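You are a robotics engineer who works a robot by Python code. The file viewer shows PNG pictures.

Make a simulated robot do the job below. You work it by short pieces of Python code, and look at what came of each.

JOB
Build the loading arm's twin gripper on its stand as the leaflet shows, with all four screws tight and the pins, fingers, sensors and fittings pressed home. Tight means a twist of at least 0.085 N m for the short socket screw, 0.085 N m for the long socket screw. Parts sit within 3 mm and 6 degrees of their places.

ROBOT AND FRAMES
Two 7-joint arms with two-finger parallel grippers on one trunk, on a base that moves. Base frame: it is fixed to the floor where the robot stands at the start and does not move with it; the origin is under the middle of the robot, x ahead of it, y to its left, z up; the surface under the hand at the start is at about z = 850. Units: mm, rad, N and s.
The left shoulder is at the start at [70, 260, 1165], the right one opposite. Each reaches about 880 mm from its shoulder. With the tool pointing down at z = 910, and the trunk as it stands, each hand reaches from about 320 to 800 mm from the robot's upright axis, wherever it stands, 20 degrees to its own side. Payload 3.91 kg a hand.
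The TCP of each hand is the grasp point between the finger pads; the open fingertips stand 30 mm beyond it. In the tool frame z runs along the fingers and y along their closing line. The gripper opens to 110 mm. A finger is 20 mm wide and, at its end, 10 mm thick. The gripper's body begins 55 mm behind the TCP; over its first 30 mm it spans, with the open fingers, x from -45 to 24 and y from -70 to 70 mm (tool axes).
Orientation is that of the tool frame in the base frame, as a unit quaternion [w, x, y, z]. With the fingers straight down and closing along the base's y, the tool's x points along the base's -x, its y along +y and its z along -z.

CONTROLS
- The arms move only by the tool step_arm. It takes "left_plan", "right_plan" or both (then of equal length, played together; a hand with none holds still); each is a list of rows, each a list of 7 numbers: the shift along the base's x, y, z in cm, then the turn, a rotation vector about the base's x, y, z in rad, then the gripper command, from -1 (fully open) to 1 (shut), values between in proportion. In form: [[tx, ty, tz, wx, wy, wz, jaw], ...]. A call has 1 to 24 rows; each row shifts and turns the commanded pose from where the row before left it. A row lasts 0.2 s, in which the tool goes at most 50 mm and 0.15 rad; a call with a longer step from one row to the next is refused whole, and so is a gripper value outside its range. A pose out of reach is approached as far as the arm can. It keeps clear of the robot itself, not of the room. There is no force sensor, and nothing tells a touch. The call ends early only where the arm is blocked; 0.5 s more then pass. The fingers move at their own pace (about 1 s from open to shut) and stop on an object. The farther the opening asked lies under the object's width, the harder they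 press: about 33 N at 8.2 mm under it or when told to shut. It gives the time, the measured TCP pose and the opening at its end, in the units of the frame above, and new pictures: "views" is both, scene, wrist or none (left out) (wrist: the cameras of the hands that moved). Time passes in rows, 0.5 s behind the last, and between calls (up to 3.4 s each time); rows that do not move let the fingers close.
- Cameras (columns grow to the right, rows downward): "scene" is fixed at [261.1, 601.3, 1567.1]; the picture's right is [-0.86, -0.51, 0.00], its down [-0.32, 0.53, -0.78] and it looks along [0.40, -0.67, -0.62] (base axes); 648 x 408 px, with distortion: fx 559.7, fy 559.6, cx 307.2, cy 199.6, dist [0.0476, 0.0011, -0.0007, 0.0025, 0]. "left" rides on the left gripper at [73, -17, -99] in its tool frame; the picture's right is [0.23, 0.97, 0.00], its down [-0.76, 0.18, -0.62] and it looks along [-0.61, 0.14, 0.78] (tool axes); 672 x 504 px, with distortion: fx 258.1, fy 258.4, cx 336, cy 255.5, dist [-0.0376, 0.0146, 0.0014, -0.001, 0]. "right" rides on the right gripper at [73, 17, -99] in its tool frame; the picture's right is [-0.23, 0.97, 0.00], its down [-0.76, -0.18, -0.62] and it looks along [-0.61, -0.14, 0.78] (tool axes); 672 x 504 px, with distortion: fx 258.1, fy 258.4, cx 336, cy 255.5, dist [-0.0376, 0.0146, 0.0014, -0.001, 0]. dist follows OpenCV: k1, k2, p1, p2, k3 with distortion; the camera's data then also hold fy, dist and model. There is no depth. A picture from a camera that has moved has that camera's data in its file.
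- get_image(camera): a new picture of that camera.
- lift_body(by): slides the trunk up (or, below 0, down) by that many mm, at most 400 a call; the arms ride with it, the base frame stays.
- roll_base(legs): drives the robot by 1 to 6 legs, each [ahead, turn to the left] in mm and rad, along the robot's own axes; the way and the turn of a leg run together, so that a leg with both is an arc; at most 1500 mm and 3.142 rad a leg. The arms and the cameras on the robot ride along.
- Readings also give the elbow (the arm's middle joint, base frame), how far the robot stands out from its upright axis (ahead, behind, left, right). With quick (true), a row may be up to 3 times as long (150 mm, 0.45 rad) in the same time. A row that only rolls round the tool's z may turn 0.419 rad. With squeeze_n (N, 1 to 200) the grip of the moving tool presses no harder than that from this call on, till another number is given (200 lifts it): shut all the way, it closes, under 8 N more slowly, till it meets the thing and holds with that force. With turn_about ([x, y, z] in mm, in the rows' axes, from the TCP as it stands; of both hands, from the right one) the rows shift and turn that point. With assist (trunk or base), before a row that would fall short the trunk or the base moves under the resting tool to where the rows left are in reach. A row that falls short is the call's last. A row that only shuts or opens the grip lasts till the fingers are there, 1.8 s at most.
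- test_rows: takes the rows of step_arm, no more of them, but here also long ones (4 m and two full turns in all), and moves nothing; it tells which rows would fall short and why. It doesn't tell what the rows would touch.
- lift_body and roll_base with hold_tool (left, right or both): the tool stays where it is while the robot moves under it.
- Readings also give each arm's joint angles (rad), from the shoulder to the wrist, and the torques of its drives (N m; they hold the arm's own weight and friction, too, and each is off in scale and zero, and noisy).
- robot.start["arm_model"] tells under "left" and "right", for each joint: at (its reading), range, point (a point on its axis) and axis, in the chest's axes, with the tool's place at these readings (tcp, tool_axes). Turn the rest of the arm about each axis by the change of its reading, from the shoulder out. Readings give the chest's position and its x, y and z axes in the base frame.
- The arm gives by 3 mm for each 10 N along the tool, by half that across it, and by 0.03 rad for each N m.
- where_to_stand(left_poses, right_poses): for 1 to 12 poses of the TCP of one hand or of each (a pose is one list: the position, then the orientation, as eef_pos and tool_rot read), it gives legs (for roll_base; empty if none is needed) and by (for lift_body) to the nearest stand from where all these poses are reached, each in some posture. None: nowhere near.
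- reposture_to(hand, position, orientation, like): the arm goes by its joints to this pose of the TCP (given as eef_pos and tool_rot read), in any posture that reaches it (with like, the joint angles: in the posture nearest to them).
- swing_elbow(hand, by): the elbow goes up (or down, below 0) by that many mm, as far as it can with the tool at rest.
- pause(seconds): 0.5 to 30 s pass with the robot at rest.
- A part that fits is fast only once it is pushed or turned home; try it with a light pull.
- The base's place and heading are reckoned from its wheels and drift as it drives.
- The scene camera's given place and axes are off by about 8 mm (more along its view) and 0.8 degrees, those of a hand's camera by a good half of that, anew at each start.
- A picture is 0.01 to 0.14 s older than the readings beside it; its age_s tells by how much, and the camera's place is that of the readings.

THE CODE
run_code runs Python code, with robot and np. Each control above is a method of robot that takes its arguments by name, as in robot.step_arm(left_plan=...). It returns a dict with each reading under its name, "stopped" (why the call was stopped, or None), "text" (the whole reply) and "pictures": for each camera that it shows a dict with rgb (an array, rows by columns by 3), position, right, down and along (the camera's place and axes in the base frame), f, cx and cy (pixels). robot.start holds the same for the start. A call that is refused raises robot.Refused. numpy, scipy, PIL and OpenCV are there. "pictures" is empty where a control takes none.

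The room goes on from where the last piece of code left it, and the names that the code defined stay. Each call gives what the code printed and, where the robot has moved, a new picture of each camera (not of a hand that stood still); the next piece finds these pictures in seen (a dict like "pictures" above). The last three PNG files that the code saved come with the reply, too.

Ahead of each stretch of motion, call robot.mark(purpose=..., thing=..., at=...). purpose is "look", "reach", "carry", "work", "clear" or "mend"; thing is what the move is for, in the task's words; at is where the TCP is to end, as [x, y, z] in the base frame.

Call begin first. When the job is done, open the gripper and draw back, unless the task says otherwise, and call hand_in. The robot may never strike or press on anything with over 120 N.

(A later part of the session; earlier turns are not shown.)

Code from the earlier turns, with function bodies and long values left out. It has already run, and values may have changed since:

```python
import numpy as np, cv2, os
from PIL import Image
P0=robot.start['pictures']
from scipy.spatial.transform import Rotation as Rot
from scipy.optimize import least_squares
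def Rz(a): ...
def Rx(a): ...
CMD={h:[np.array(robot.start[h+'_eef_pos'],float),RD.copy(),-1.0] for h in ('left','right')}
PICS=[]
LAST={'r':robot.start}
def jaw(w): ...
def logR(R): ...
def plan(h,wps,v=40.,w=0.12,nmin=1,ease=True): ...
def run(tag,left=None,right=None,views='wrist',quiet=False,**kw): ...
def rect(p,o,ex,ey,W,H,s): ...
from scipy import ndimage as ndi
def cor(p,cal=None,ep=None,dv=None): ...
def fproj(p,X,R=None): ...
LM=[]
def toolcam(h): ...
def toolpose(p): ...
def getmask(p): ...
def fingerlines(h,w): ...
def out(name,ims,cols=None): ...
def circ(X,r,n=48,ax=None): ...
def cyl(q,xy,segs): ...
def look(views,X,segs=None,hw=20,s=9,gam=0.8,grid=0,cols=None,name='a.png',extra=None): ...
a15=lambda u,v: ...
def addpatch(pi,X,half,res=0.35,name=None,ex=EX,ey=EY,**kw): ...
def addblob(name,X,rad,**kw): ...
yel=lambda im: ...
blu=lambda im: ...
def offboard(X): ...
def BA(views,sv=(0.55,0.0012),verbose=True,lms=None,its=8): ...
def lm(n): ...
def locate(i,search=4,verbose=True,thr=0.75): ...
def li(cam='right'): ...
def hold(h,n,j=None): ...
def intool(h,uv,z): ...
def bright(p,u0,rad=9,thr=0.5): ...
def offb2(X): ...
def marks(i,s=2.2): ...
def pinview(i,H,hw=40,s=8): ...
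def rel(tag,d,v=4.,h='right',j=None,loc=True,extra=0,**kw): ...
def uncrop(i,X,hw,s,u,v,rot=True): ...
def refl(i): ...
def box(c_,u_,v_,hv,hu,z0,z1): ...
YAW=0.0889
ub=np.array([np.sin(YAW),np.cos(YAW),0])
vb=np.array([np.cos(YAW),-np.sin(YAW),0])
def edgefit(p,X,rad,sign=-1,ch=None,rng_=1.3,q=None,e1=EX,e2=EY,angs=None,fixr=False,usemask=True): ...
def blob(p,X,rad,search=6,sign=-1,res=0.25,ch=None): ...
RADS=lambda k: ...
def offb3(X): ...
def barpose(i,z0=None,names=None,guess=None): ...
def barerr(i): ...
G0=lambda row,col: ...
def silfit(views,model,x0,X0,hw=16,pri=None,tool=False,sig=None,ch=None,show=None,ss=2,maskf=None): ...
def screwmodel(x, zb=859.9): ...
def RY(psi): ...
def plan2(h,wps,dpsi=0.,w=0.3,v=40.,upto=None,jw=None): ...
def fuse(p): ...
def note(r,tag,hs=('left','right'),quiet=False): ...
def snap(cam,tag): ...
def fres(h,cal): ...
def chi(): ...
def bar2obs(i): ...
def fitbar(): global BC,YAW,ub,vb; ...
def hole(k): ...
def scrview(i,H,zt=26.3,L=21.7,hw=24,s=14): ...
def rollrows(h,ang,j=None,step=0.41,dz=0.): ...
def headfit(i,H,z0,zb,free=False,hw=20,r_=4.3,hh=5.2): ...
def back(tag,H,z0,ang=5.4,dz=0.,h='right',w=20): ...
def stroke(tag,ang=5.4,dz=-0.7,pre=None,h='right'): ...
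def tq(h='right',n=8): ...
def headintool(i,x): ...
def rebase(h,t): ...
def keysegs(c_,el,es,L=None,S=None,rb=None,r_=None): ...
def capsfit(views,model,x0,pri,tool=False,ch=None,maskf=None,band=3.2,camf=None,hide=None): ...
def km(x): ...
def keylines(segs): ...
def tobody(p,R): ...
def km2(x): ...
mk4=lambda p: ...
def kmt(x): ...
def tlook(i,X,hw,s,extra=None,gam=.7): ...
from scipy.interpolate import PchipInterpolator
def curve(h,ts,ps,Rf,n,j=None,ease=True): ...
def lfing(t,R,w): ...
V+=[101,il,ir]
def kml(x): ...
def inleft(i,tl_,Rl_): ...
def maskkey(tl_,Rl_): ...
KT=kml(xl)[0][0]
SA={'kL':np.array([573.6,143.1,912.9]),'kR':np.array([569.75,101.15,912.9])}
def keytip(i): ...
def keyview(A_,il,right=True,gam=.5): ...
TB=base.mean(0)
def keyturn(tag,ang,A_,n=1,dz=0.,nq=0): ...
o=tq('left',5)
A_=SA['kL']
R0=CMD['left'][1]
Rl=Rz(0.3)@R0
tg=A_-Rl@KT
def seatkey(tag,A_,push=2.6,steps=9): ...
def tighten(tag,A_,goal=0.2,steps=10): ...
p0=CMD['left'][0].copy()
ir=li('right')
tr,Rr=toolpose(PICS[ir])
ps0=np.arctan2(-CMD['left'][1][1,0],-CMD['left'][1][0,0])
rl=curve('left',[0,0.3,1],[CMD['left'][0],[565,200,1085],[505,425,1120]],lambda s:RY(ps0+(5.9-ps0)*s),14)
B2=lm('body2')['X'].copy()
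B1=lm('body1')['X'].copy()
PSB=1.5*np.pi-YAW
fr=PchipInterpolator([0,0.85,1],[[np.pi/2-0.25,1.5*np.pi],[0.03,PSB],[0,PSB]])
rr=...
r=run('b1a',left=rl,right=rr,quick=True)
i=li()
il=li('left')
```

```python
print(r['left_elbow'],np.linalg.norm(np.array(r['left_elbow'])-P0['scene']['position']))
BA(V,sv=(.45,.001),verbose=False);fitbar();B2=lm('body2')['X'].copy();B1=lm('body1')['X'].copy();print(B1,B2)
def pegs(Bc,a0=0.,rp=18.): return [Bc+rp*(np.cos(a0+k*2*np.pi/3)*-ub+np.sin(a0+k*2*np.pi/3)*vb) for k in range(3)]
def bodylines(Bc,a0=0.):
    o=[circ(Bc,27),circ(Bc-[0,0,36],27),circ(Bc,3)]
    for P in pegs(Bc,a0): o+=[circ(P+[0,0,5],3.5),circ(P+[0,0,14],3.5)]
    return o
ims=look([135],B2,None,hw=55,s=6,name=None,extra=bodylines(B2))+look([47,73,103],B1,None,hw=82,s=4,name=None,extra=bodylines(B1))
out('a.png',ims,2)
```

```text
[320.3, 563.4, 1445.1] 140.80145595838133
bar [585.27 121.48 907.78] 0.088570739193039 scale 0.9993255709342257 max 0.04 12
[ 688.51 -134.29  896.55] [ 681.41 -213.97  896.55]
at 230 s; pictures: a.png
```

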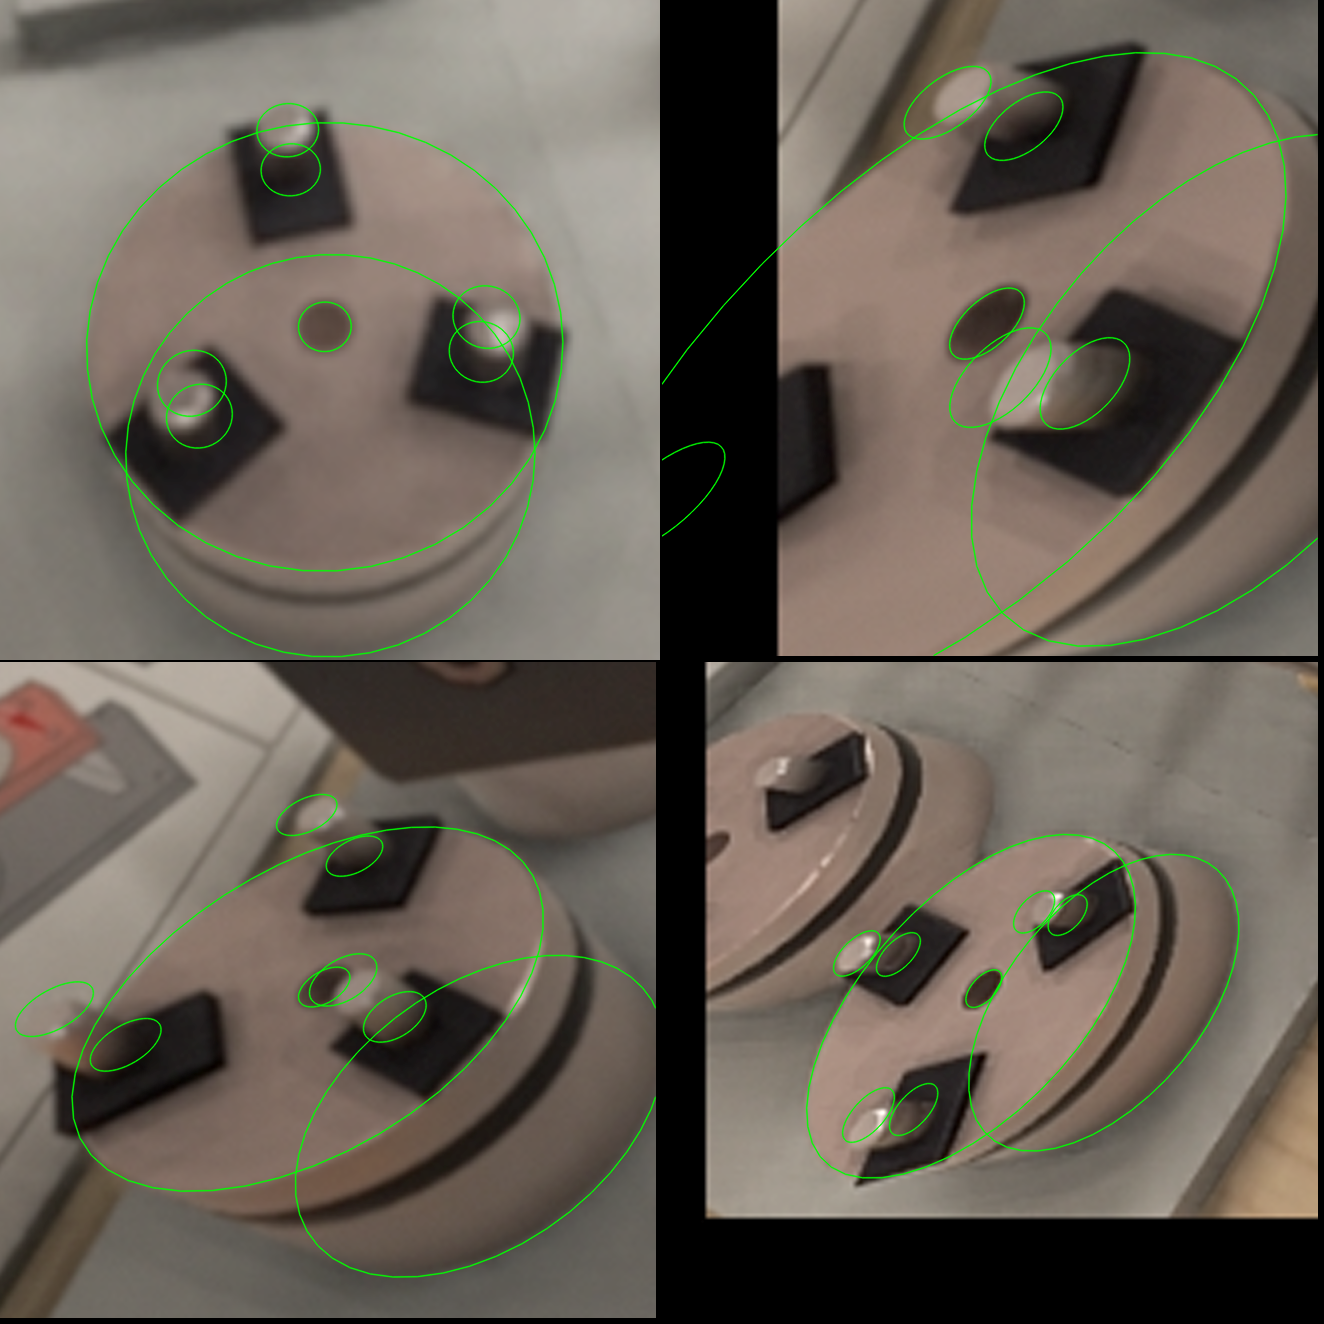

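```python
JW=dict(r0=11.,r1=25.,hw=5.8,h=4.)
def bodygeo(c_,R,jw=None):
    """c_: centre of top face; R columns: first jaw direction, side, up"""
    jw=jw or JW;bx=[];pg=[]
    for k in range(3):
        Q=R@Rz(k*2*np.pi/3)
        bx.append(c_+np.array([(x,y,z) for x in(jw['r0'],jw['r1']) for y in(-jw['hw'],jw['hw']) for z in(0,jw['h'])])@Q.T)
        pg.append(np.concatenate([circ(c_+Q@[18,0,z],4.6,12,R[:,2]) for z in(4,12.5)]))
    return bx,pg
def bodyfit(views,geo,x0,pri,tool=False,verbose=True):
    x=np.array(x0,float)
    for rep,sr in enumerate((3.5,2.,1.5)):
        O=[]
        for i in views:
            p=PICS[i];q=toolcam(p['cam']) if tool else cor(p);c_,R,jw=geo(x);bx,pg=bodygeo(c_,R,jw);img=p['rgb'][...,0].astype(np.float32);M=getmask(p)
            ph=[cv2.convexHull(fproj(q,P)[0].astype(np.float32)) for P in pg]
            def srch(u,n_):
                if min(u)<5 or u[0]>666 or u[1]>498 or not M[int(u[1]),int(u[0])] or any(cv2.pointPolygonTest(h_,(float(u[0]),float(u[1])),True)>-1.0 for h_ in ph): return None
                s=np.arange(-sr,sr+.01,.1);pr=cv2.remap(img,(u[0]+s*n_[0]).astype(np.float32)[None],(u[1]+s*n_[1]).astype(np.float32)[None],cv2.INTER_CUBIC)[0];g=ndi.gaussian_filter1d(pr,4,order=1,mode='nearest');k=g.argmax()
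                return u+s[k]*n_ if 1<k<len(s)-2 and g[k]>0.6 else None
            for b_ in range(3):
                U=fproj(q,bx[b_])[0];hi=cv2.convexHull(U.astype(np.float32),returnPoints=False).ravel();cen=U.mean(0)
                for a_,e2 in zip(hi,np.roll(hi,-1)):
                    d_=U[e2]-U[a_];Ln=np.linalg.norm(d_)
                    if Ln<6: continue
                    n_=np.array([d_[1],-d_[0]])/Ln;n_*=np.sign(n_@(U[a_]-cen))
                    for s in np.arange(2.2,Ln-2.2,1.5)/Ln:
                        m_=srch(U[a_]+s*d_,n_)
                        if m_ is not None: O.append((i,b_,bx_w:=(a_,e2,s),n_,m_))
            C_=circ(c_,3.1,20,R[:,2])[:-1];U=fproj(q,C_)[0];cen=U.mean(0)
            for k in range(20):
                tg_=U[(k+1)%20]-U[k-1];n_=np.array([tg_[1],-tg_[0]]);n_/=np.linalg.norm(n_);n_*=np.sign(n_@(U[k]-cen));m_=srch(U[k],n_)
                if m_ is not None: O.append((i,-1,k,n_,m_))
        qs={i:(toolcam(PICS[i]['cam']) if tool else cor(PICS[i])) for i in views};vi=np.array([o[0] for o in O]);N=np.array([o[3] for o in O]);Mm=np.array([o[4] for o in O])
        def f(y):
            c_,R,jw=geo(y);bx,pg=bodygeo(c_,R,jw);C_=circ(c_,3.1,20,R[:,2])
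            X=np.array([C_[o[2]] if o[1]<0 else bx[o[1]][o[2][0]]*(1-o[2][2])+bx[o[1]][o[2][1]]*o[2][2] for o in O]);U=np.zeros((len(O),2))
            for i in views: U[vi==i]=fproj(qs[i],X[vi==i])[0]
            return np.r_[((U-Mm)*N).sum(1)/0.25,(y-x0)/pri]
        s=least_squares(f,x,lambda y:np.array([(f(y+0.01*e_)-f(y))/0.01 for e_ in np.eye(len(y))]).T,loss='soft_l1');x=s.x
    if verbose: print('body',x,len(O),'rms',(0.25*np.sqrt(np.mean(s.fun**2))).round(2))
    return x
def Rbody(yaw): return Rz(yaw)
Y0=-np.pi/2-YAW
x=bodyfit([135,47,73,103,13,0],lambda x:(x[:3],Rz(Y0+x[3]/100),dict(r0=x[4],r1=x[5],hw=x[6],h=x[7])),np.r_[B1,0,11,25,5.8,4],np.array([1,1,1,5,2,2,1,1]))
JW.update(r0=x[4],r1=x[5],hw=x[6],h=x[7]);xB1=x[:4]
xB2=bodyfit([135,47,13,0],lambda x:(x[:3],Rz(Y0+x[3]/100),None),np.r_[B2,0],np.array([1,1,1,5]))
print('board yaw',np.arctan2(*(lm('fit0')['X']-lm('senB')['X'])[:2]),np.arctan2(*(B1-B2)[:2]))
```

```text
body [ 688.59 -134.38  896.84   -0.06   11.17   26.77    6.29    2.15] 760 rms 0.24
body [ 681.43 -214.02  896.93   -0.06] 341 rms 0.27
board yaw 0.09061847202436618 0.08893419933169856
at 230 s; pictures: none, as the robot has not moved
```

```python
t,R=toolpose(PICS[135]);off=t-CMD['right'][0];tg=np.r_[xB2[:2],902.5]-off*0.4
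lm('body2')['until']=len(PICS)-1
r=run('b1g',right=plan('right',[(tg+[0,0,30],None,jaw(70),18),(tg+[0,0,8],None,jaw(66),12),(tg,None,jaw(66),7)],ease=False)+hold('right',1,1.0))
i=li();t,R=locate(i)
def geoT(a0):
    return lambda x:(x[:3],Rot.from_rotvec([x[4]/100,x[5]/100,0]).as_matrix()@Rx(np.pi)@Rz(a0+x[3]/100),None)
xt0=bodyfit([i],geoT(np.pi),np.array([0,0,5.7,0,0,0]),np.array([2,1,1.5,3,.3,.3]),tool=True)
robot.mark(purpose='carry',thing='gripper body',at=[578,38,950])
p0=CMD['right'][0].copy()
r=run('b1u',right=plan('right',[(p0+[0,0,16],None,None,8),(p0+[-6,-20,85],None,None,25)],ease=False));j=li();t,R=locate(j);V.append(j)
xt=bodyfit([j],geoT(np.pi),xt0,np.array([2,1,1.5,3,.3,.3]),tool=True)
im=rect(cor(PICS[j]),np.r_[xB2[:2],860]+40*vb+40*ub,-ub,-vb,80,80,8)
def bodyl(c_,R):
    bx,pg=bodygeo(c_,R);return [b_[[1,3,7,5,1]] for b_ in bx]+[circ(c_,27,48,R[:,2]),circ(c_,3,24,R[:,2])]
out('a.png',[im,tlook(j,[0,0,6],80,4,bodyl(*geoT(np.pi)(xt)[:2]))])
```

```text
b1g right cmd [ 682.  -214.7  902.3] d [-1.8  3.2  0.4] dr(mrad) [ 0.  3. -3.] w 53.3 q [ 1.61  0.67 -2.21  1.61 -0.96  0.01 -1.9 ] camd [-0.04  3.04  0.24]
loc 137 b1g 6 med 0.10 max 0.19 dv [ 0.22 -0.52 -0.14 -0.65 -0.09  1.1 ] tool [ 681.14 -212.13  902.54] -cmd [-0.82  2.53  0.28] rot [-0.51  2.74 -1.78]
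body [-1.76 -0.06  5.44 -0.05  0.02  0.03] 112 rms 0.28
b1u right cmd [ 676.  -234.7  987.3] d [-1.3  0.6 -0.3] dr(mrad) [ 0.  3. -3.] w 53.3 q [ 1.8   0.78 -2.17  1.77 -1.11  0.08 -1.87] camd [-1.74  1.34 -0.36]
loc 138 b1u 8 med 0.07 max 0.13 dv [ 0.06  0.1   0.47 -0.02  0.04 -0.18] tool [ 674.32 -233.57  987.44] -cmd [-1.63  1.08  0.18] rot [ 0.26  2.86 -2.48]
body [-1.83 -0.08  5.58 -0.13  0.1   0.02] 112 rms 0.28
at 234 s; pictures: scene, right, a.png
```

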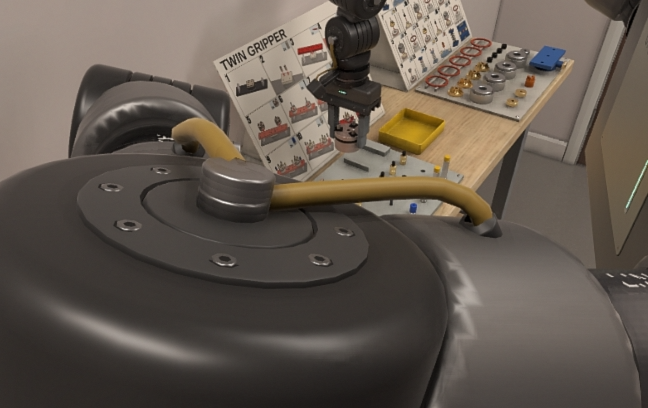

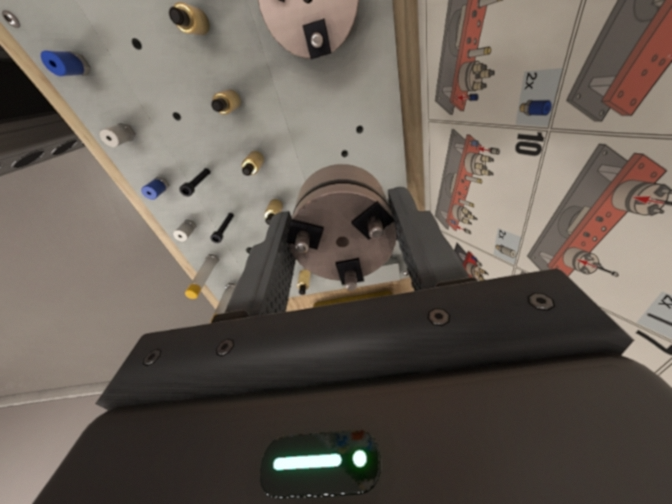

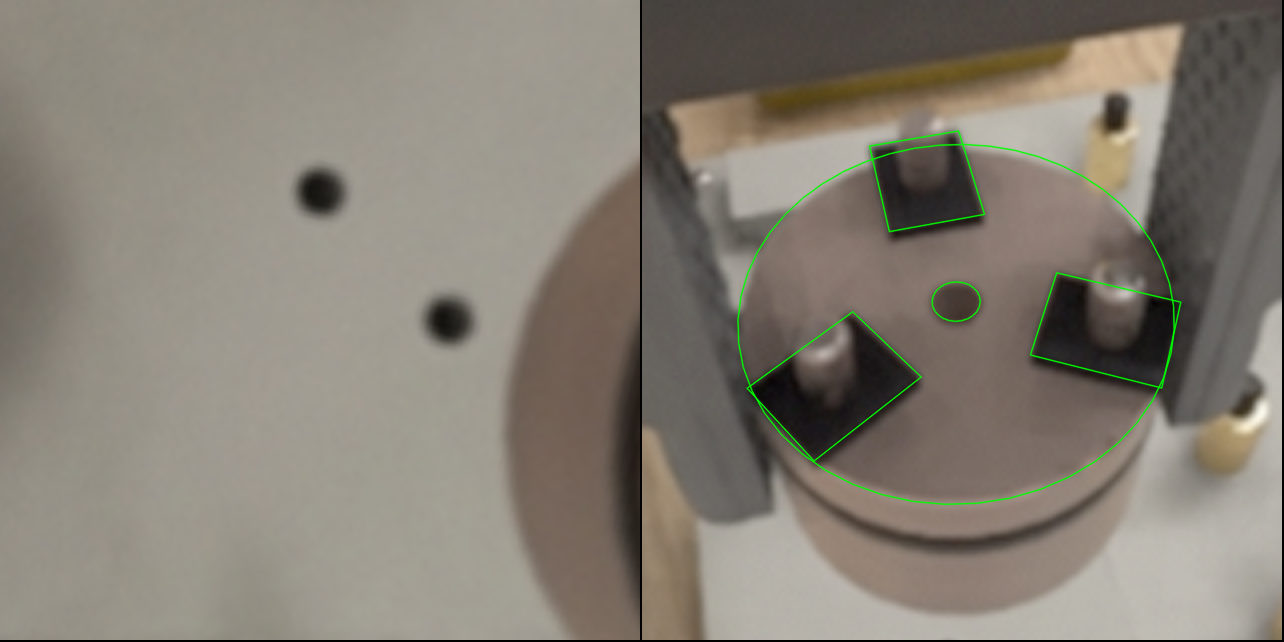

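```python
for nm,X in(('bh2f',np.r_[xB2[:2],860]+16*vb),('bh2o',np.r_[xB2[:2],860]-16*ub)):
    l=addblob(nm,X,3.0,since=j,search=3);l['obs'][j]=blob(PICS[j],X,3.0,3)
def bodyerr(i,xt,a0,H,yaw):
    t,R=toolpose(PICS[i]);c_,Rb=geoT(a0)(np.r_[xt[:4],0,0])[:2];Rw=R@Rb;cb=t+R@c_-Rw[:,2]*40
    er=logR(Rz(yaw)@Rw.T);print('pegs mid',cb,'to go',(H-cb),'rot to go',er*1e3);return H-cb,er
H=hole('cR');Rg=RY(PSB);tg=H-Rg@np.r_[xt[:2],0]+[0,0,55]
rebase('right',t);CMD['right'][1]=R
rows=plan('right',[([660,-170,998],Rg,None,25),(tg+[8,-30,33],None,None,40),(tg+[0,0,16],None,None,20),(tg,None,None,8)])
print(len(rows),robot.test_rows(right_plan=rows)['text'])
r=run('b1c',right=rows);i=li();t,R=locate(i);V.append(i)
xt=bodyfit([i],geoT(np.pi),xt,np.array([2,1,1.5,3,.3,.3]),tool=True);d_,er=bodyerr(i,xt,np.pi,H,Y0)
```

```text
13 every row is in reach
b1c right cmd [578.1  39.6 962.8] d [0.7 0.9 0.9] dr(mrad) [ 0.  3. -3.] w 53.3 q [ 1.67  0.14 -2.02  1.76 -1.13  0.02 -1.23] camd [1.13 2.76 0.32]
loc 139 b1c 11 med 0.14 max 0.27 dv [ 0.4  -0.41  0.14 -1.34 -1.02  0.66] tool [579.27  40.81 963.73] -cmd [1.18 1.18 0.96] rot [-2.21  2.74 -1.86]
body [-1.91 -0.09  5.66 -0.02 -0.01  0.02] 113 rms 0.26
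pegs mid [578.88  38.82 918.07] to go [ -1.04  -1.   -10.3 ] rot to go [ 2.21 -2.74  1.94]
at 237 s; pictures: scene, right
```

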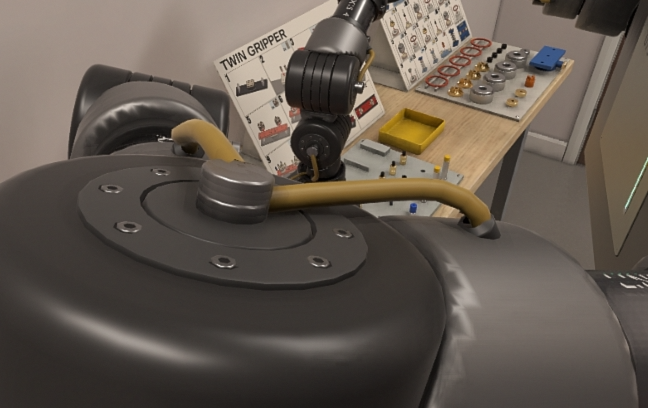

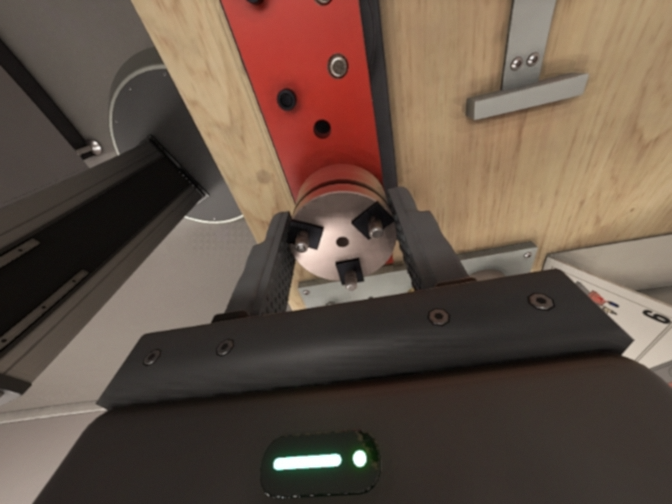

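```python
for n in('BcR','BdRf','BdRo'):
    lm(n)['until']=138;lm(n)['obs'].pop(139,None)
def nudge(tag,d,er=None,v=3,h='right',gain=0.8):
    Rn=None if er is None else Rot.from_rotvec(er).as_matrix()@CMD[h][1];p0=CMD[h][0].copy();dxy=np.r_[gain*np.array(d[:2]),0]
    wps=[(p0+dxy+[0,0,d[2]*0.4],Rn,None,v),(p0+dxy+[0,0,d[2]],None,None,v)]
    r=run(tag,**{h:plan(h,wps,ease=False,nmin=2)},quiet=True);i=li(h);locate(i);return i,r
i,r=nudge('b1d',[d_[0],d_[1],-5],er);d_,er=bodyerr(i,xt,np.pi,H,Y0)
if np.linalg.norm(d_[:2])>0.45:
    i,r=nudge('b1e',[d_[0],d_[1],0],er*0.5);d_,er=bodyerr(i,xt,np.pi,H,Y0)
if np.linalg.norm(d_[:2])<0.5:
    i,r=nudge('b1f',[d_[0],d_[1],-6.5],None,v=2.5,gain=0.5);d_,er=bodyerr(i,xt,np.pi,H,Y0);print(r['right_joint torques'])
```

```text
loc 140 b1d 10 med 0.11 max 0.29 dv [ 0.61  0.61  0.95 -0.69 -0.88  1.06] tool [579.09  39.67 958.52] -cmd [1.84 0.84 0.74] rot [-3.42  5.19 -3.29]
pegs mid [578.72  37.72 912.85] to go [-0.87  0.09 -5.08] rot to go [ 1.21 -2.46  1.43]
loc 141 b1e 9 med 0.12 max 0.24 dv [ 0.38 -0.35  0.02 -1.24 -0.28  1.11] tool [578.63  39.29 958.17] -cmd [2.07 0.38 0.39] rot [-3.77  6.74 -4.02]
pegs mid [578.24  37.35 912.51] to go [-0.39  0.47 -4.73] rot to go [ 0.95 -2.78  1.45]
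at 238 s; pictures: scene, right
```

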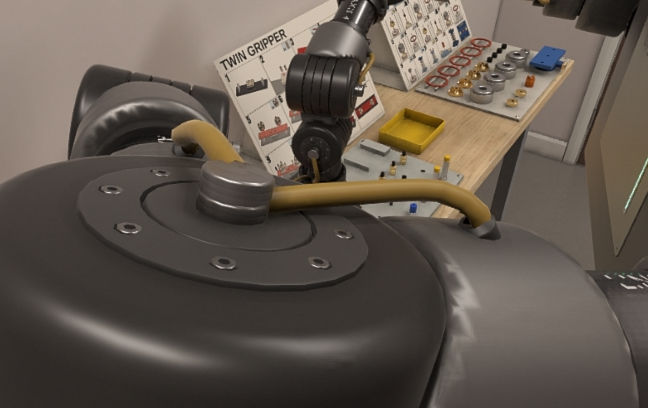

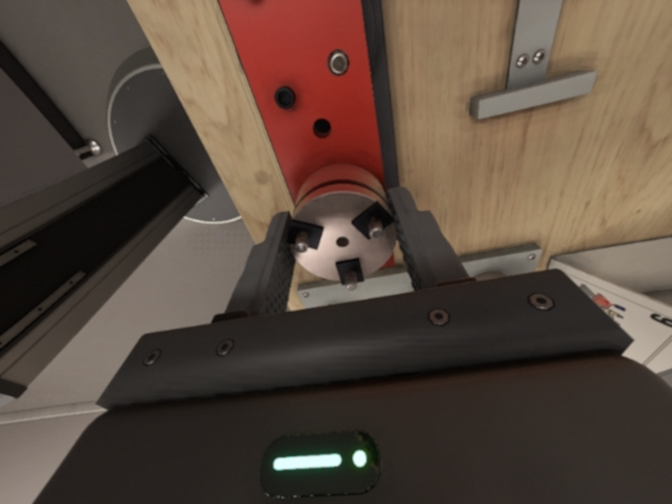

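```python
p0=CMD['right'][0].copy()
r=run('b1f',right=plan('right',[(p0+[-0.4,0.45,-1],None,None,1.2),(p0+[-0.4,0.45,-6.5],None,None,2)],ease=False),quiet=True);i=li();locate(i);d_,er=bodyerr(i,xt,np.pi,H,Y0);print(r['right_joint torques'])
if d_[2]>0.5:
    r=rel('b1h',[0,0,-7],v=2.5);i=li();d_,er=bodyerr(i,xt,np.pi,H,Y0);xt2=bodyfit([i],geoT(np.pi),xt,np.array([2,1,1.5,3,.3,.3]),tool=True)
    t,R=toolpose(PICS[i]);print('top',t+R@xt2[:3])
```

```text
loc 142 b1f 9 med 0.13 max 0.28 dv [-0.59 -0.24  0.13 -1.18  0.42  1.04] tool [578.06  39.85 951.23] -cmd [ 1.91  0.5  -0.04] rot [-0.54 -0.15 -3.93]
pegs mid [577.99  38.06 905.56] to go [-0.15 -0.25  2.21] rot to go [-2.27  4.12  1.36]
[24.74, 3.66, 7.68, 0.02, 0.21, -0.05, -0.16]
b1h right cmd [576.2  39.4 944.3] d [1.9 0.2 4.6] dr(mrad) [-3.  4. -6.] w 53.3 q [ 1.64  0.14 -2.03  1.74 -1.11 -0.01 -1.25] camd [1.34 1.35 5.03]
loc 143 b1h 9 med 0.15 max 0.24 dv [ 0.65  0.13  0.13 -0.4  -0.3   1.51] tool [578.1   40.04 949.5 ] -cmd [1.95 0.69 5.22] rot [-4.23  4.37 -4.63]
  torques [19.55, 2.44, 5.0, -0.58, 0.44, -0.3, -0.18] chest z 1307.5
pegs mid [577.82  38.08 903.83] to go [ 0.02 -0.27  3.94] rot to go [ 1.42 -0.4   2.05]
body [-1.9  -0.08  5.66  0.04 -0.14 -0.04] 113 rms 0.26
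top [577.85  38.15 943.83]
at 240 s; pictures: scene, right
```

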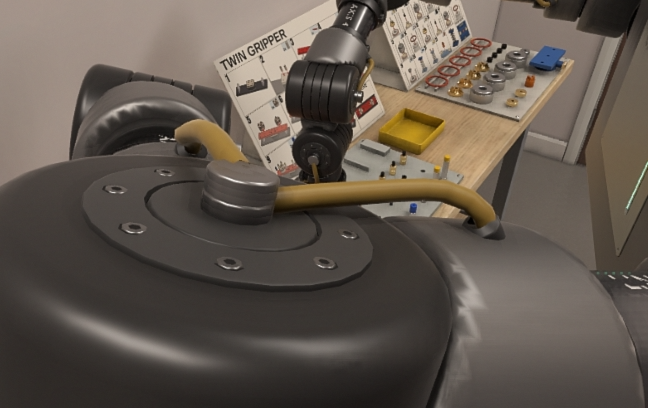

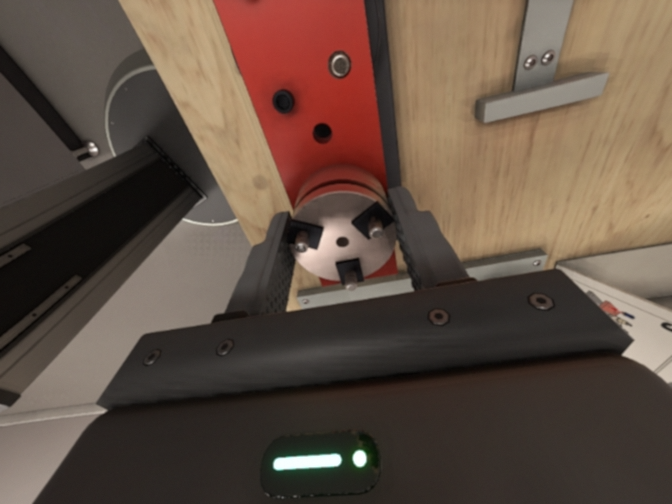

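```python
BR=(t+R@xt2[:3]).copy()
robot.mark(purpose='clear',thing='gripper body',at=[582,30,998])
r=run('b1r',right=[[0,0,0.45,0,0,0,1.0]]+hold('right',1,jaw(72))+[[0,0,1.5,0,0,0,jaw(72)],[0,0,2.5,0,0,0,jaw(72)],[0.3,-0.8,1.2,0,0,0,jaw(72)]]);i=li();t,R=locate(i);V.append(i)
xR=bodyfit([i],lambda x:(x[:3],Rz(Y0+x[3]/100),None),np.r_[BR,0],np.array([1,1,.3,5]))
addblob('BodyR',xR[:3],3.1,since=i,search=3)['obs'][i]=blob(PICS[i],xR[:3],3.1,3)
rebase('right',t);CMD['right'][1]=R
robot.mark(purpose='reach',thing='gripper body',at=[688,-134,903])
tg=np.r_[xB1[:2],902.5]
r=run('b2a',right=plan('right',[(tg+[-12,20,90],RY(PSB),None,40),(tg+[0,0,65],None,None,25),(tg+[0,0,42],None,None,14)]));i=li();t,R=locate(i);V.append(i)
xB1=bodyfit([i],lambda x:(x[:3],Rz(Y0+x[3]/100),None),xB1,np.array([1,1,.1,5]));lm('body1')['until']=i
off=t-CMD['right'][0];tg=np.r_[xB1[:2],902.5]-off*0.8
r=run('b2g',right=plan('right',[(tg+[0,0,25],None,jaw(68),16),(tg+[0,0,7],None,jaw(66),12),(tg,None,jaw(66),7)],ease=False)+hold('right',1,1.0))
i=li();t,R=locate(i);xt0=bodyfit([i],geoT(np.pi),np.array([0,0,5.7,0,0,0]),np.array([2,1,1.5,3,.3,.3]),tool=True)
robot.mark(purpose='carry',thing='gripper body',at=[593,205,950])
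p0=CMD['right'][0].copy()
r=run('b2u',right=plan('right',[(p0+[0,0,16],None,None,8),(p0+[-6,-10,100],None,None,28)],ease=False));j=li();t,R=locate(j);V.append(j)
xt=bodyfit([j],geoT(np.pi),xt0,np.array([2,1,1.5,3,.3,.3]),tool=True)
im=rect(cor(PICS[j]),np.r_[xB1[:2],860]+40*vb+40*ub,-ub,-vb,80,80,8)
out('a.png',[im,tlook(j,[0,0,6],80,4,bodyl(*geoT(np.pi)(xt)[:2]))])
```

```text
b1r right cmd [ 579.2   31.4 1000.8] d [0.7 1.  1.2] dr(mrad) [ 2. -5. -5.] w 72.5 q [ 1.74  0.18 -1.97  1.83 -1.17  0.06 -1.2 ] camd [2.84 0.95 1.13]
loc 144 b1r 17 med 0.16 max 0.43 dv [-0.85 -0.39  0.11  0.44  0.43  0.63] tool [ 579.9    32.08 1002.03] -cmd [0.75 0.73 1.25] rot [ 1.89 -2.14 -4.85]
body [577.96  38.01 943.63  -0.19] 127 rms 0.23
b2a right cmd [ 688.6 -134.4  944.5] d [-1.4  0.5 -0.6] dr(mrad) [-1.  1. -1.] w 72.5 q [ 1.67  0.52 -2.14  1.61 -1.05  0.07 -1.75] camd [ 0.62  1.16 -0.7 ]
loc 145 b2a 4 med 0.10 max 0.15 dv [ 0.17 -1.2  -0.   -0.62 -0.03 -0.35] tool [ 688.22 -134.81  943.92] -cmd [-0.37 -0.44 -0.58] rot [-1.45  1.8  -0.99]
body [ 688.36 -134.57  896.57    0.03] 130 rms 0.21
b2g right cmd [ 688.7 -134.2  903. ] d [-0.9  0.8 -0.5] dr(mrad) [-3.  0. -2.] w 53.5 q [ 1.59  0.5  -2.16  1.54 -0.99  0.04 -1.79] camd [0.65 0.61 0.54]
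loc 146 b2g 2 med 0.13 max 0.19 dv [ 0.36 -0.77  0.17 -0.38 -0.07  0.97] tool [ 688.98 -134.55  903.35] -cmd [ 0.32 -0.33  0.39] rot [-3.8   0.66  0.59]
body [ 0.22 -0.04  6.25 -0.39  0.33 -0.02] 113 rms 0.26
b2u right cmd [ 682.7 -144.2 1003. ] d [ 0.  -2.8 -1.4] dr(mrad) [-1.  4. -1.] w 53.5 q [ 1.8   0.58 -2.13  1.72 -1.12  0.13 -1.72] camd [ 1.35 -1.39 -1.26]
loc 147 b2u 5 med 0.12 max 0.15 dv [-0.11 -0.87 -0.65 -0.38 -0.21  0.12] tool [ 683.04 -147.34 1001.17] -cmd [ 0.38 -3.12 -1.79] rot [-2.32  4.31 -0.32]
body [ 0.26 -0.02  6.17 -0.56  0.51 -0.03] 114 rms 0.27
at 248 s; pictures: scene, right, a.png
```

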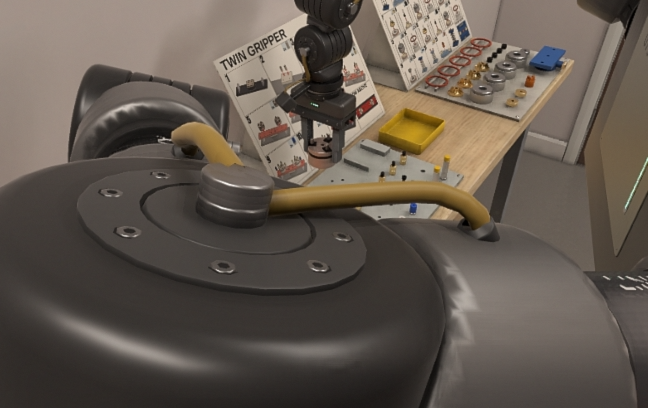

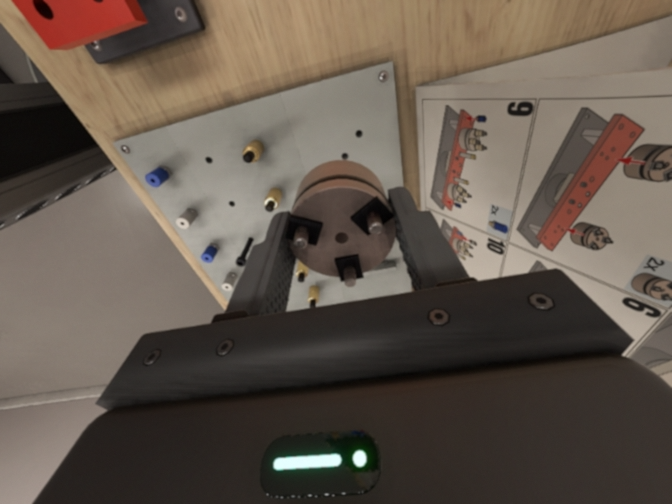

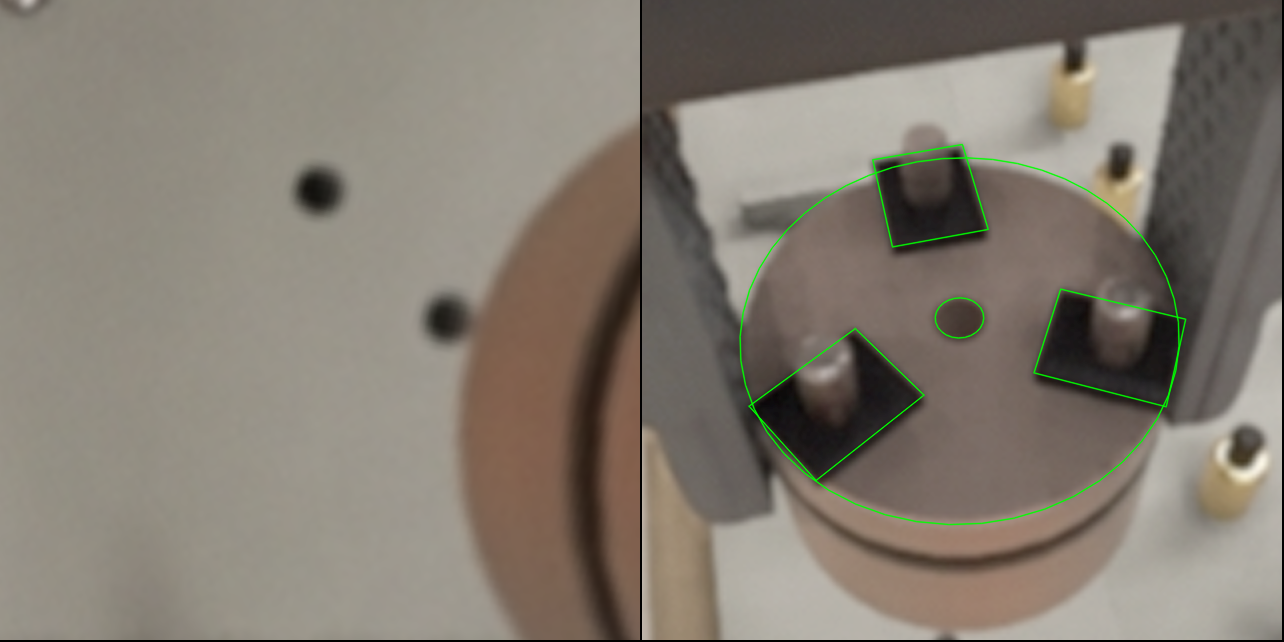

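```python
import inspect
print([(l.get('name'),l['X'].round(1).tolist(),l.get('until')) for l in LM if l.get('name')])
Image.fromarray(PICS[147]['rgb']).resize((1344,1008),Image.LANCZOS).save('a.png')
p=robot.get_image(camera='scene')['pictures']['scene'];Image.fromarray(p['rgb']).resize((1296,816),Image.LANCZOS).save('b.png')
print(LAST['r']['text'])
H=hole('cL');print(H,PSB)
rebase('right',t);CMD['right'][1]=R
Rt=RY(PSB-np.pi)
p0=CMD['right'][0].copy()
print([ (i,PICS[i]['tag']) for i in range(130,148)])
```

```text
[('farL', [747.7, 238.8, 877.9], 39), ('nearL', [715.8, 241.7, 877.9], 39), ('dLo', [729.0, 208.4, 877.9], 39), ('cL', [727.6, 192.4, 877.9], 39), ('dLn', [711.6, 193.8, 877.9], 39), ('sL', [723.7, 148.6, 877.9], 39), ('pL', [736.2, 121.4, 877.9], 39), ('pR', [733.7, 93.6, 877.9], 39), ('kL', [708.0, 131.0, 877.9], 39), ('kR', [704.2, 89.2, 877.9], 39), ('sR', [716.5, 69.0, 877.9], 39), ('cR', [712.6, 25.3, 877.8], 39), ('dRf', [728.5, 23.9, 877.9], 39), ('dRo', [711.1, 9.4, 877.8], 39), ('farR', [724.2, -23.9, 877.9], 39), ('nearR', [692.4, -21.1, 877.9], 39), ('hpL', [601.6, 133.5, 896.0], 38), ('hpR', [599.3, 105.6, 896.0], 38), ('hkL', [573.5, 143.0, 896.0], 38), ('hkR', [569.8, 101.2, 896.0], 38), ('bs_nr', [475.3, -363.4, 861.2], None), ('bs_nl', [499.0, -80.8, 860.8], None), ('bs_fr', [707.0, -383.9, 861.0], None), ('body1', [688.5, -134.3, 896.6], 145), ('body2', [681.4, -214.0, 896.6], 136), ('fit0', [520.1, -109.2, 881.7], None), ('fit1', [516.0, -155.0, 881.8], None), ('fit2', [511.9, -200.8, 881.8], None), ('fit3', [507.7, -246.7, 881.8], None), ('holePinB', [546.1, -342.4, 860.3], None), ('senB', [499.3, -338.3, 913.8], None), ('senA', [503.2, -292.8, 914.8], None), ('BfarL', [612.8, 251.5, 907.8], None), ('BnearL', [581.0, 254.3, 907.8], None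), ('BdLo', [594.1, 221.0, 907.8], None), ('BcL', [592.7, 205.1, 907.8], None), ('BdLn', [576.8, 206.5, 907.8], None), ('BsL', [588.8, 161.3, 907.8], None), ('BkL', [573.2, 143.6, 907.8], 46), ('BkR', [569.5, 101.8, 907.8], 46), ('BsR', [581.7, 81.7, 907.8], None), ('BcR', [577.8, 37.9, 907.8], 138), ('BdRf', [593.8, 36.4, 907.8], 138), ('BdRo', [576.4, 21.9, 907.7], 138), ('BfarR', [589.5, -11.3, 907.8], None), ('BnearR', [557.7, -8.5, 907.8], None), ('bh2f', [697.4, -215.4, 860.0], None), ('bh2o', [680.0, -230.0, 860.0], None), ('BodyR', [578.0, 38.0, 943.6], None)]
clock: 248.3
left_eef_pos: [504.4, 427.2, 1117.5]
left_tool_rot: [-0.002, 0.189, 0.982, 0.001]
left_width: 4.4
left_joint angles: [2.107, 0.73, -2.136, 1.974, -1.248, 0.286, 2.149]
left_joint torques: [21.51, -4.88, 6.97, -1.68, -0.19, 0.08, -0.06]
left_elbow: [321.0, 563.8, 1445.3]
right_eef_pos: [682.7, -147.0, 1001.6]
right_tool_rot: [-0.001, 0.738, 0.675, -0.002]
right_width: 53.5
right_joint angles: [1.798, 0.576, -2.128, 1.717, -1.121, 0.127, -1.719]
right_joint torques: [23.24, 1.32, 7.18, -1.54, 0.02, 0.11, -0.25]
right_elbow: [581.0, -336.8, 1365.5]
right joints allow a turn about the tool's z of: [4.712, -1.396]
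trunk travel left (down, up): [-817.0, 123.0]
robot x, y, heading: [97.3, 15.6, 0.217]
stands out: [599.0, 284.0, 572.0, 525.0]
chest position: [98.9, 11.1, 1306.6]
chest axes: [[0.9764, 0.2158, -0.0007], [-0.2158, 0.9764, 0.0001], [0.0007, 0.0, 1.0]]
[592.7  205.16 907.78] 4.623886680772747
[(130, 'kL_t2'), (131, 'kL_t3'), (132, 'kL_t4'), (133, 'side'), (134, 'kL_u'), (135, 'b1a'), (136, 'b1a'), (137, 'b1g'), (138, 'b1u'), (139, 'b1c'), (140, 'b1d'), (141, 'b1e'), (142, 'b1f'), (143, 'b1h'), (144, 'b1r'), (145, 'b2a'), (146, 'b2g'), (147, 'b2u')]
at 248 s; pictures: a.png, b.png
```

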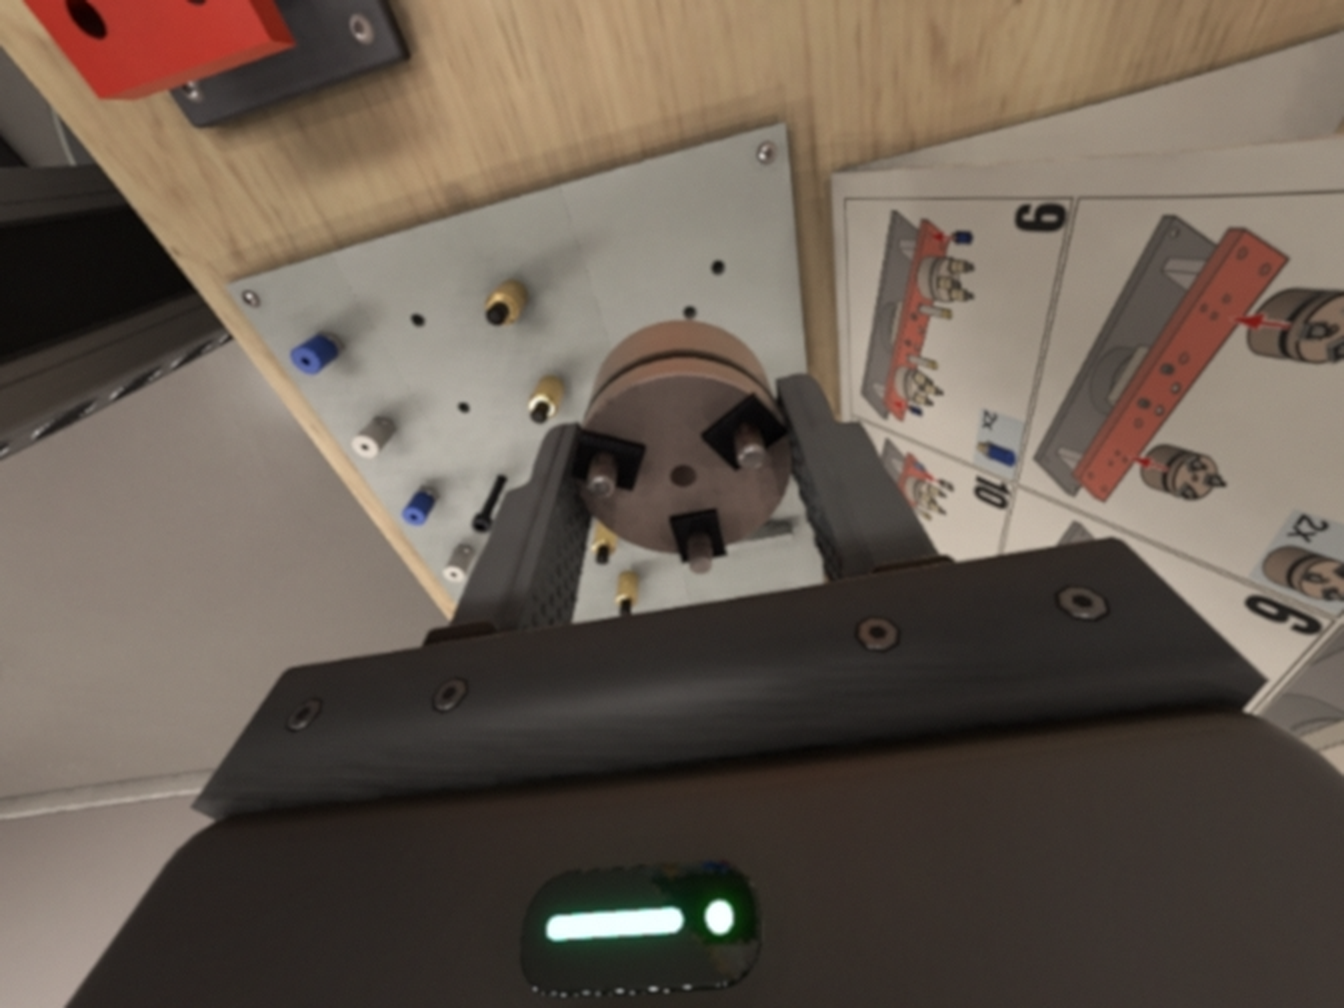

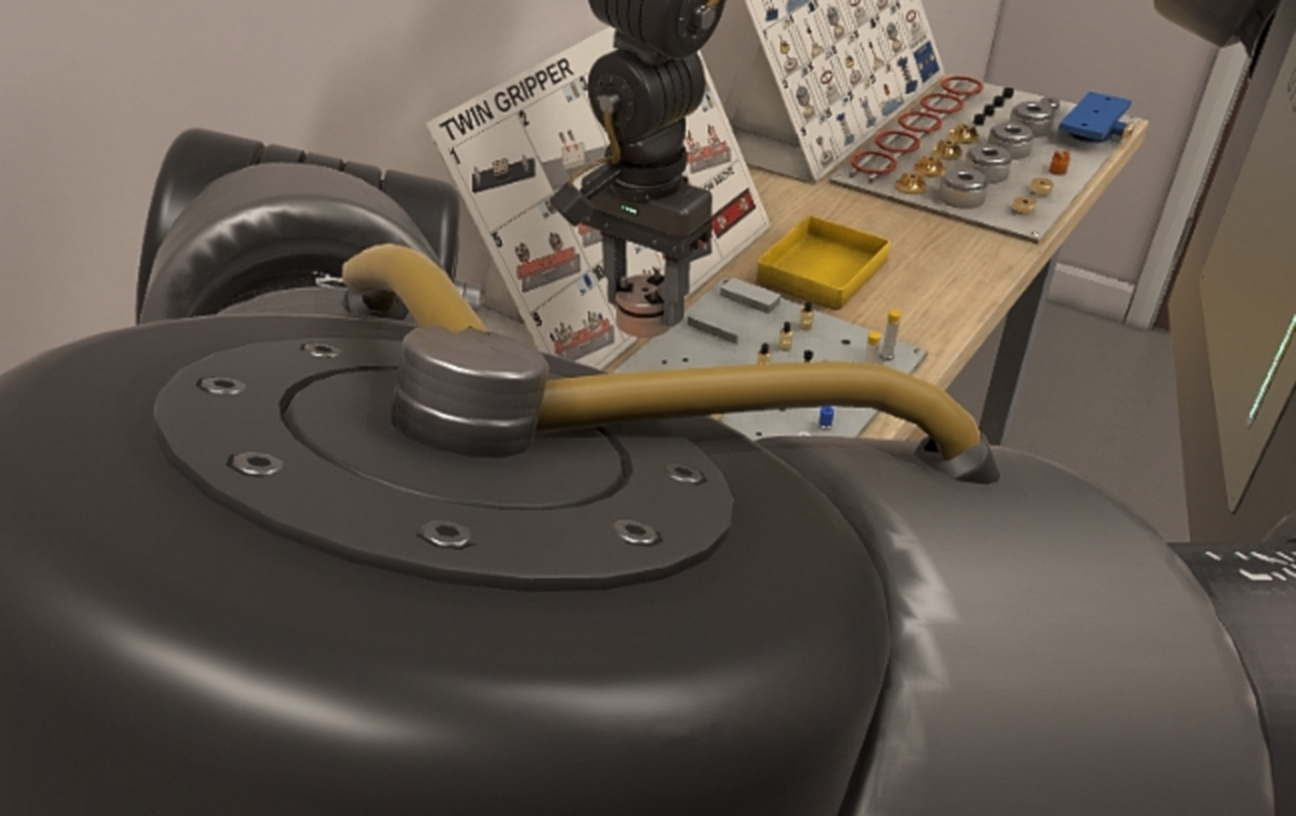

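```python
p0=CMD['right'][0].copy();R0=CMD['right'][1].copy()
Rb=R0@geoT(np.pi)(np.r_[xt[:4],0,0])[1];dpsi=logR(Rz(Y0+np.pi)@(Rz(-np.pi)@Rb).T);print(dpsi)
Rt=RY(PSB-np.pi);Rb2=Rt@geoT(np.pi)(np.r_[xt[:4],0,0])[1];print(logR(Rz(Y0+np.pi)@Rb2.T))
Rt=Rz(logR(Rz(Y0+np.pi)@Rb2.T)[2])@Rt
er=logR(Rt@(Rz(-np.pi)@R0).T)
sm=lambda s:np.clip(s/0.85,0,1)
Rf=lambda s:Rot.from_rotvec(er*sm(s)).as_matrix()@Rz(-np.pi*sm(s))@R0
rows=curve('right',[0,.45,.8,1],[p0,[642,30,1020],[598,190,1005],[H[0],H[1],970]],Rf,14)
r=robot.test_rows(right_plan=rows+[[0,0,-2.5,0,0,0,1]],quick=True) if False else robot.test_rows(right_plan=rows+[[0,0,-2.5,0,0,0,1]])
print(r['text'])
```

```text
[-0.    0.    0.01]
[-0.   -0.    0.01]
right max step 4.62 0.3
every row is in reach
at 248 s; pictures: scene
```

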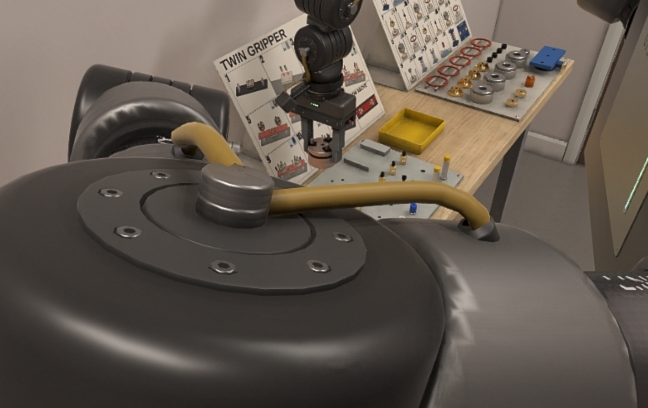

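```python
robot.mark(purpose='carry',thing='second gripper body',at=[float(H[0]),float(H[1]),950.])
r=run('b2c',right=rows,quick=True)
i=li('right')
for n_ in ('BcL','BdLn','BdLo'): lm(n_)['until']=i-1
t,R=locate(i,search=6)
xt=bodyfit([i],geoT(np.pi),xt,np.array([.5,.5,.5,1,.3,.3]),tool=True)
d,er=bodyerr(i,xt,np.pi,H,Y0+np.pi)
out('a.png',[marks(i)])
print(r['right_joint angles'])
```

```text
b2c right cmd [592.7 205.2 970. ] d [-1.2  1.3  1.3] dr(mrad) [0. 3. 8.] w 53.5 q [ 1.62 -0.31 -1.99  1.07 -1.2   0.25  1.71] camd [0.89 0.99 1.7 ]
loc 148 b2c 4 med 0.11 max 0.21 dv [-0.39  0.03 -0.01  0.1   0.35 -0.17] tool [591.73 206.56 971.55] -cmd [-0.97  1.41  1.55] rot [1.34 2.91 7.87]
body [ 0.45  0.05  6.   -0.51  0.43  0.1 ] 114 rms 0.27
pegs mid [591.52 206.18 925.55] to go [  1.19  -1.02 -17.77] rot to go [-1.34 -2.91 -8.42]
[1.62, -0.307, -1.993, 1.072, -1.201, 0.25, 1.709]
at 252 s; pictures: scene, right, a.png
```

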